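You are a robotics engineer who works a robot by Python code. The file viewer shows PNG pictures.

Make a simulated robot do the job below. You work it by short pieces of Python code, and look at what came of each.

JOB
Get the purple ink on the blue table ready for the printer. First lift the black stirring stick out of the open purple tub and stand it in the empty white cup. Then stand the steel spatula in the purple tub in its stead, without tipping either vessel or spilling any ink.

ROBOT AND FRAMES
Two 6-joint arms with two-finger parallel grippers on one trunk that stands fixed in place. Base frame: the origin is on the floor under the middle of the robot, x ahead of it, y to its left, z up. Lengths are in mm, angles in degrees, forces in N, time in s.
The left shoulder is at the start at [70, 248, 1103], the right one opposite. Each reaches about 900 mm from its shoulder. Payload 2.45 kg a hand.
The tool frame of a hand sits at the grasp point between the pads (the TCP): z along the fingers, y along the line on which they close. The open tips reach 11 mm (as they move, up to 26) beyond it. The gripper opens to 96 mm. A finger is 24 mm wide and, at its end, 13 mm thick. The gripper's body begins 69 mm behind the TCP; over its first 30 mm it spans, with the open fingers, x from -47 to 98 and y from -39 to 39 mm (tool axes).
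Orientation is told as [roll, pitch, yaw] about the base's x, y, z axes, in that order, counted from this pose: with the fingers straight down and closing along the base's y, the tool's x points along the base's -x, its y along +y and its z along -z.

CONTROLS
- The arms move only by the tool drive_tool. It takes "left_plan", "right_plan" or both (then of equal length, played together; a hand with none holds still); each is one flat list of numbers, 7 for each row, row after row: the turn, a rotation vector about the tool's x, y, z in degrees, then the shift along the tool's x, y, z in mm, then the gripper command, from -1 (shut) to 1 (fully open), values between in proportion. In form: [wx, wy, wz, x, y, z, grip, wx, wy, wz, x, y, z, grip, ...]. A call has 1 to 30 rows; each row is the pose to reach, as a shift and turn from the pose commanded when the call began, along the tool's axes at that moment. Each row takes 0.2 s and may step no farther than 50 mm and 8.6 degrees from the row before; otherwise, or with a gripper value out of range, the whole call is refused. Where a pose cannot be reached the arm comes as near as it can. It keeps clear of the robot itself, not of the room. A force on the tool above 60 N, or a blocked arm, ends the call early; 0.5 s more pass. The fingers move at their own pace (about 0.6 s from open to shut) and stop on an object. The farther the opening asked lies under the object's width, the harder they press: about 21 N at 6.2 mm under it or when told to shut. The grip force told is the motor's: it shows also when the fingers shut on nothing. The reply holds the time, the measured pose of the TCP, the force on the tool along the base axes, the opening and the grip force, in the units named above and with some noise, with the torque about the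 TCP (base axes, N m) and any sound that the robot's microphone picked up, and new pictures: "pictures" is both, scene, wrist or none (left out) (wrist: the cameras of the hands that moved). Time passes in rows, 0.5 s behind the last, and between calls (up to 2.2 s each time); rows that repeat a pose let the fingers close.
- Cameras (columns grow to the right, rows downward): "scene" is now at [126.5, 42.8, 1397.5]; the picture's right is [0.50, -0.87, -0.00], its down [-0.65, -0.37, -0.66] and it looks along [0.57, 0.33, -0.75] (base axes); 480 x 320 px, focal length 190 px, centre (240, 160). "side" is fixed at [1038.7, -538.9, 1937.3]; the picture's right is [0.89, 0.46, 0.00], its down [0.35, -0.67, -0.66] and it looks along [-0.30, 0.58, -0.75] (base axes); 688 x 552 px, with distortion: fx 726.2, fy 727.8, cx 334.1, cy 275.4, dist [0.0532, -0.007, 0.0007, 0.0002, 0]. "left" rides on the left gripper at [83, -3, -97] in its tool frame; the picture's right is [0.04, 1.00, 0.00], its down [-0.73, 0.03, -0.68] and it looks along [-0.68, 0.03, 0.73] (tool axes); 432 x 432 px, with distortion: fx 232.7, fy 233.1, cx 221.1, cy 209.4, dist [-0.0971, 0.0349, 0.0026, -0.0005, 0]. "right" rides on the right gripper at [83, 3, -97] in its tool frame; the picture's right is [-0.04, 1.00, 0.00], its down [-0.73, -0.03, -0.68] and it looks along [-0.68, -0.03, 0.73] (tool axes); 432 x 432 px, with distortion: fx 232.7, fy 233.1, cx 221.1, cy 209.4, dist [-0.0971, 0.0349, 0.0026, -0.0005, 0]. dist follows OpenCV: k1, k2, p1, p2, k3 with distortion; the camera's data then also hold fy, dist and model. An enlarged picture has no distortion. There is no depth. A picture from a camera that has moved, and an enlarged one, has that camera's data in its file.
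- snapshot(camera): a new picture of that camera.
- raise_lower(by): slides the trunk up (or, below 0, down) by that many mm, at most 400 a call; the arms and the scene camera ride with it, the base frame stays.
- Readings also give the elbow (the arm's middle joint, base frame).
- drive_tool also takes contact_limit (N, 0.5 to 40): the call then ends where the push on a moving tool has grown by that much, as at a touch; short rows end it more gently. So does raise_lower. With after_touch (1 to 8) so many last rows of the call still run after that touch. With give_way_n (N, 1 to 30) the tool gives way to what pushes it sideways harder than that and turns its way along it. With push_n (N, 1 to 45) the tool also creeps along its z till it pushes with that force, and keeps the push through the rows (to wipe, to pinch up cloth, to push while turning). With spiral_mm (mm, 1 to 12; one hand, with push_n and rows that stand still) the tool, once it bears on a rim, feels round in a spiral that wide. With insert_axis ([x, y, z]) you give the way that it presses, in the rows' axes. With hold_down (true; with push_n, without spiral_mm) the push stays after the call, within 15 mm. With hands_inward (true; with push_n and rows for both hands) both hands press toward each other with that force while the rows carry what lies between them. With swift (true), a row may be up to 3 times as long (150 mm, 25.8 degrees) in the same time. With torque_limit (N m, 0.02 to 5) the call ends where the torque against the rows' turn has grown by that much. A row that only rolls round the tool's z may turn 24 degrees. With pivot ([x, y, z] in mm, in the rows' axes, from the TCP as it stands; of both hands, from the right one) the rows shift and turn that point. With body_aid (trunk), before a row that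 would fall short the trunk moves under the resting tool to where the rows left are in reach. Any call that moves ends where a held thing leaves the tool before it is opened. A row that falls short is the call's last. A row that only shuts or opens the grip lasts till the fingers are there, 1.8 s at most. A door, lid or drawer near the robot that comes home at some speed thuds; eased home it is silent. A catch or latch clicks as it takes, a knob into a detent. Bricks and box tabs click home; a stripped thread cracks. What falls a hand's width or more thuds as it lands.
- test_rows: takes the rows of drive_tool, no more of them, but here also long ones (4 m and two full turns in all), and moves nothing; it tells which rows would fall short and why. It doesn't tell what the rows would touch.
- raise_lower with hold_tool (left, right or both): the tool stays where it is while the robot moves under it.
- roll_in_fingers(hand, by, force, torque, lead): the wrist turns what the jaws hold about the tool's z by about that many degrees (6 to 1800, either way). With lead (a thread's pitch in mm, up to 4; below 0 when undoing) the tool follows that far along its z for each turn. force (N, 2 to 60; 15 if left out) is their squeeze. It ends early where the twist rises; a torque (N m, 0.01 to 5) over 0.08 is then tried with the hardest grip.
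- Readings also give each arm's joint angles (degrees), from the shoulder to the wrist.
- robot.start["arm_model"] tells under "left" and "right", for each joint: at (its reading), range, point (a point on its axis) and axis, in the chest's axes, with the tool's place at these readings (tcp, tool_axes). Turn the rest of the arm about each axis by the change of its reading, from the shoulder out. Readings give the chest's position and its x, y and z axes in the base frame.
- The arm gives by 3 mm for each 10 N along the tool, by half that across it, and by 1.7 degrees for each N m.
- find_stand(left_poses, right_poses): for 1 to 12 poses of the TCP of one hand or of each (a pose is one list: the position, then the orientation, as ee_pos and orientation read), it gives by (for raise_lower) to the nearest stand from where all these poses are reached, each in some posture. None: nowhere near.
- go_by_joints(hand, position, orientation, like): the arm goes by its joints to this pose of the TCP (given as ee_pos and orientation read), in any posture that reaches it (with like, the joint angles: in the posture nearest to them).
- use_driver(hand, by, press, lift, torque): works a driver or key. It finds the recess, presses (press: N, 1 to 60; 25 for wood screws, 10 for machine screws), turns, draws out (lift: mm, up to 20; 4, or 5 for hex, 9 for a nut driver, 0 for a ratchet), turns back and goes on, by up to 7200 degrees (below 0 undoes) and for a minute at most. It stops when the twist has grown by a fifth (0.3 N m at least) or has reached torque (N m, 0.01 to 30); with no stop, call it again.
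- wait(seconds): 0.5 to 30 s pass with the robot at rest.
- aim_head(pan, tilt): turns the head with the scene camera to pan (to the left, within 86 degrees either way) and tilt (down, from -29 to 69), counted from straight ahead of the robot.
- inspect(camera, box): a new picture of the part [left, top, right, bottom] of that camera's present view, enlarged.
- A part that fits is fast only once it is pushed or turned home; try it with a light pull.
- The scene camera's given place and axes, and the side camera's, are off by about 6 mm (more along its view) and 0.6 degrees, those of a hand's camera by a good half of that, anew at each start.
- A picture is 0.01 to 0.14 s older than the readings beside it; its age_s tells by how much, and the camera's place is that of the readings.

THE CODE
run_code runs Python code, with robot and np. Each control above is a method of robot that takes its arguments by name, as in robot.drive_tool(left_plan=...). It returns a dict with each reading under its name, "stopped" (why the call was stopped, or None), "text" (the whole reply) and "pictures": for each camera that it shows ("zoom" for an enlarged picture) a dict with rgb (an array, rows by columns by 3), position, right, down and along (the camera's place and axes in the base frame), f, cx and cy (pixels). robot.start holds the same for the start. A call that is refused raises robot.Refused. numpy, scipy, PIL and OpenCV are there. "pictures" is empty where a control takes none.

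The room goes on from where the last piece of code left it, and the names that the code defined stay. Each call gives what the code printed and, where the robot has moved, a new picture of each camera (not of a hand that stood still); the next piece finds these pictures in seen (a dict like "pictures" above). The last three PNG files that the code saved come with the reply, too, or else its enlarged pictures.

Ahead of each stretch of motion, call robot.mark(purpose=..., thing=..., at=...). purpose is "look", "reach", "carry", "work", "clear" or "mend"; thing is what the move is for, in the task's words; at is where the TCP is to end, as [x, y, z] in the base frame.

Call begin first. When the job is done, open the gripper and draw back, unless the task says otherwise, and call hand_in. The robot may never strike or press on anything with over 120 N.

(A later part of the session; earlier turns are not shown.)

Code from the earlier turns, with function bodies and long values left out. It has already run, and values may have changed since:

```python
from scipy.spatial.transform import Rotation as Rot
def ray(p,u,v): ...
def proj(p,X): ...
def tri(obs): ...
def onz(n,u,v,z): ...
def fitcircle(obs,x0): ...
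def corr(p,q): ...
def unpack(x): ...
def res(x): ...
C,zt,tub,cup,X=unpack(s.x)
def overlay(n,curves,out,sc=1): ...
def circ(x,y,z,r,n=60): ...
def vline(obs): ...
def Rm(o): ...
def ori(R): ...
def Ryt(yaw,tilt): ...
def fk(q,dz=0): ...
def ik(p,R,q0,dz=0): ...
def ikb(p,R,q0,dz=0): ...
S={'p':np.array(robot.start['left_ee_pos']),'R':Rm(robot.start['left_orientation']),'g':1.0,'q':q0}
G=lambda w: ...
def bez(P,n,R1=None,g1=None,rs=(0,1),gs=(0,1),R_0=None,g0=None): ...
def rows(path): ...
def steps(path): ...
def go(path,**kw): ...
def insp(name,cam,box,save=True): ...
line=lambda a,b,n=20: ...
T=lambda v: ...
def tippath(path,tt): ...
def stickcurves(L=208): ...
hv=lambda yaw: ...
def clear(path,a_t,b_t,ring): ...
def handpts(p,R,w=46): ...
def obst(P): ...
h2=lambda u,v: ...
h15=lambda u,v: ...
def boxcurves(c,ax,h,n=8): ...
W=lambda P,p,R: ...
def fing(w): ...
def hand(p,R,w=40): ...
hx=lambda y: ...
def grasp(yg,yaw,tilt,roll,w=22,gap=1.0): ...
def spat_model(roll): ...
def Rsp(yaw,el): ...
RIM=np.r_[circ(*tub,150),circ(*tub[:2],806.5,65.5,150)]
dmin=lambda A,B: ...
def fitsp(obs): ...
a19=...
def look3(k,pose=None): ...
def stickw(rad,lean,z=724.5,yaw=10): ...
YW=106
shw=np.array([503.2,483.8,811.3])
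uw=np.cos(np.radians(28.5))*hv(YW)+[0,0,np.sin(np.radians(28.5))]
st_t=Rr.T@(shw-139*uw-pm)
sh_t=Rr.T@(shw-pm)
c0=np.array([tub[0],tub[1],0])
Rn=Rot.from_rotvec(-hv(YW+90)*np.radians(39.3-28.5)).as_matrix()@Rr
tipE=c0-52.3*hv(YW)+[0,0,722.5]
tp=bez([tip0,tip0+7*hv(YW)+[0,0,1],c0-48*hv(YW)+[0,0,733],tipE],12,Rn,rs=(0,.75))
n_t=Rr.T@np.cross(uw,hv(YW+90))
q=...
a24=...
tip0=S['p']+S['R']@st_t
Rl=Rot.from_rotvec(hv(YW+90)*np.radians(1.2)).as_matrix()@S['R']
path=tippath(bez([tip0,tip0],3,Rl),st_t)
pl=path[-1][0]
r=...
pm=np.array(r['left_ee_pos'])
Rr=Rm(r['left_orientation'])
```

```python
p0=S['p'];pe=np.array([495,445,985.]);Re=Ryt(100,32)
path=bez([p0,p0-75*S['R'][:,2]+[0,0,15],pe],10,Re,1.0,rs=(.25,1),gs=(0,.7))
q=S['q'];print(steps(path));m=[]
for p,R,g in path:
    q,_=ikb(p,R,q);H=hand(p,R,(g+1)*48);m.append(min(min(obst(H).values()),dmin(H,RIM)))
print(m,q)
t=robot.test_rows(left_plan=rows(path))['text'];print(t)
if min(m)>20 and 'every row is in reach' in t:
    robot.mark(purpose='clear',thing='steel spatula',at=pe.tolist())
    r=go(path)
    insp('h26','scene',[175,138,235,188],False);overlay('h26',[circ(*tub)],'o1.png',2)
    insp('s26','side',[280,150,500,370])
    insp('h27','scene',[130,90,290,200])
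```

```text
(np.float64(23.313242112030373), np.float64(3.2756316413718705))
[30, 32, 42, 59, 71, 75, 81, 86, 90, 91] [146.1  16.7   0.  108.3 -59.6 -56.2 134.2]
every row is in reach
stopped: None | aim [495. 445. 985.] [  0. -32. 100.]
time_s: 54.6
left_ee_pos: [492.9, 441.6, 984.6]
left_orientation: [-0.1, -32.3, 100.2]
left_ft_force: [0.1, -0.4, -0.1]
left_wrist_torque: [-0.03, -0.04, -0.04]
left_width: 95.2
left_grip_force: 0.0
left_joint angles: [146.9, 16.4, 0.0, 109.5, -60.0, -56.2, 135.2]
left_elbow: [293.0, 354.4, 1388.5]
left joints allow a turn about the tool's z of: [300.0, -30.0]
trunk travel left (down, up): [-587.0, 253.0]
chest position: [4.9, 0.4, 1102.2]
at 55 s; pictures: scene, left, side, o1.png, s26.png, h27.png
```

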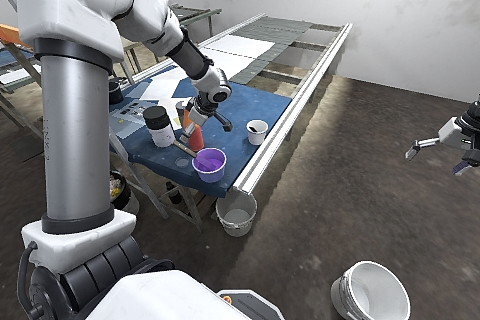

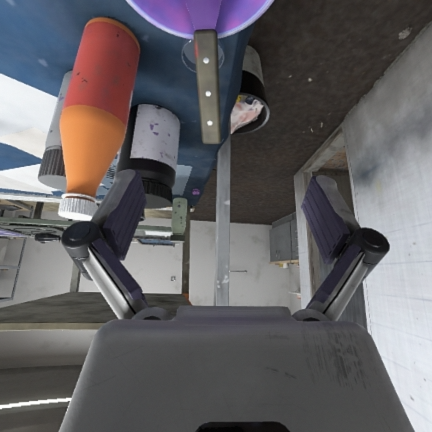

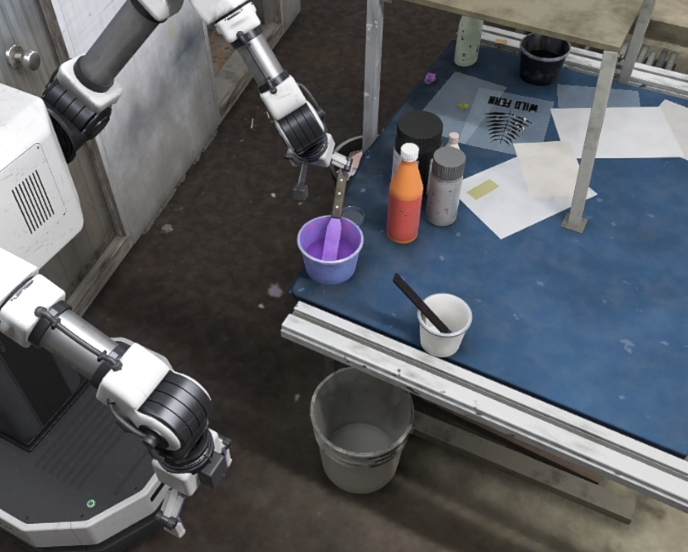

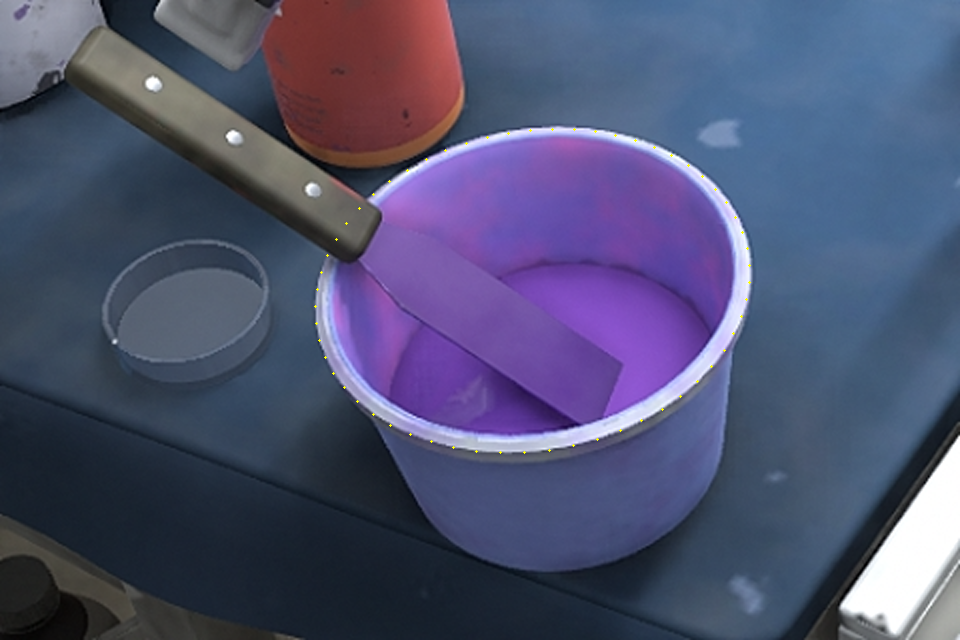

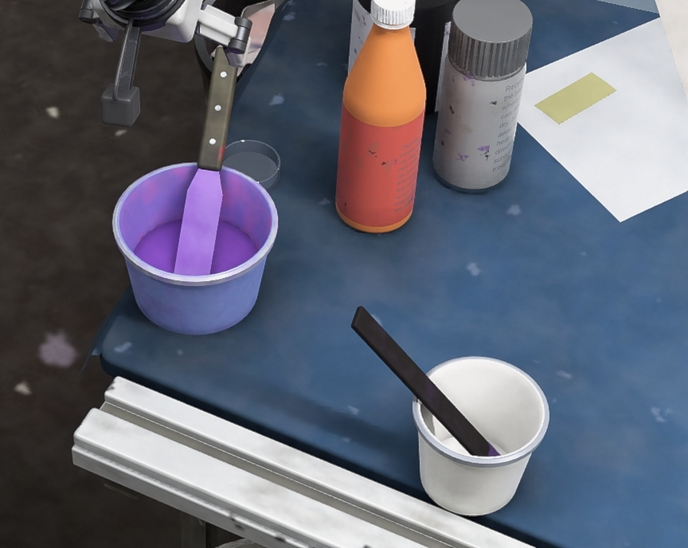

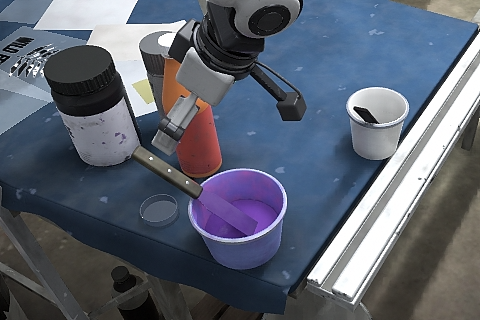

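Request:
hand_in()

```text
Handed in.
```

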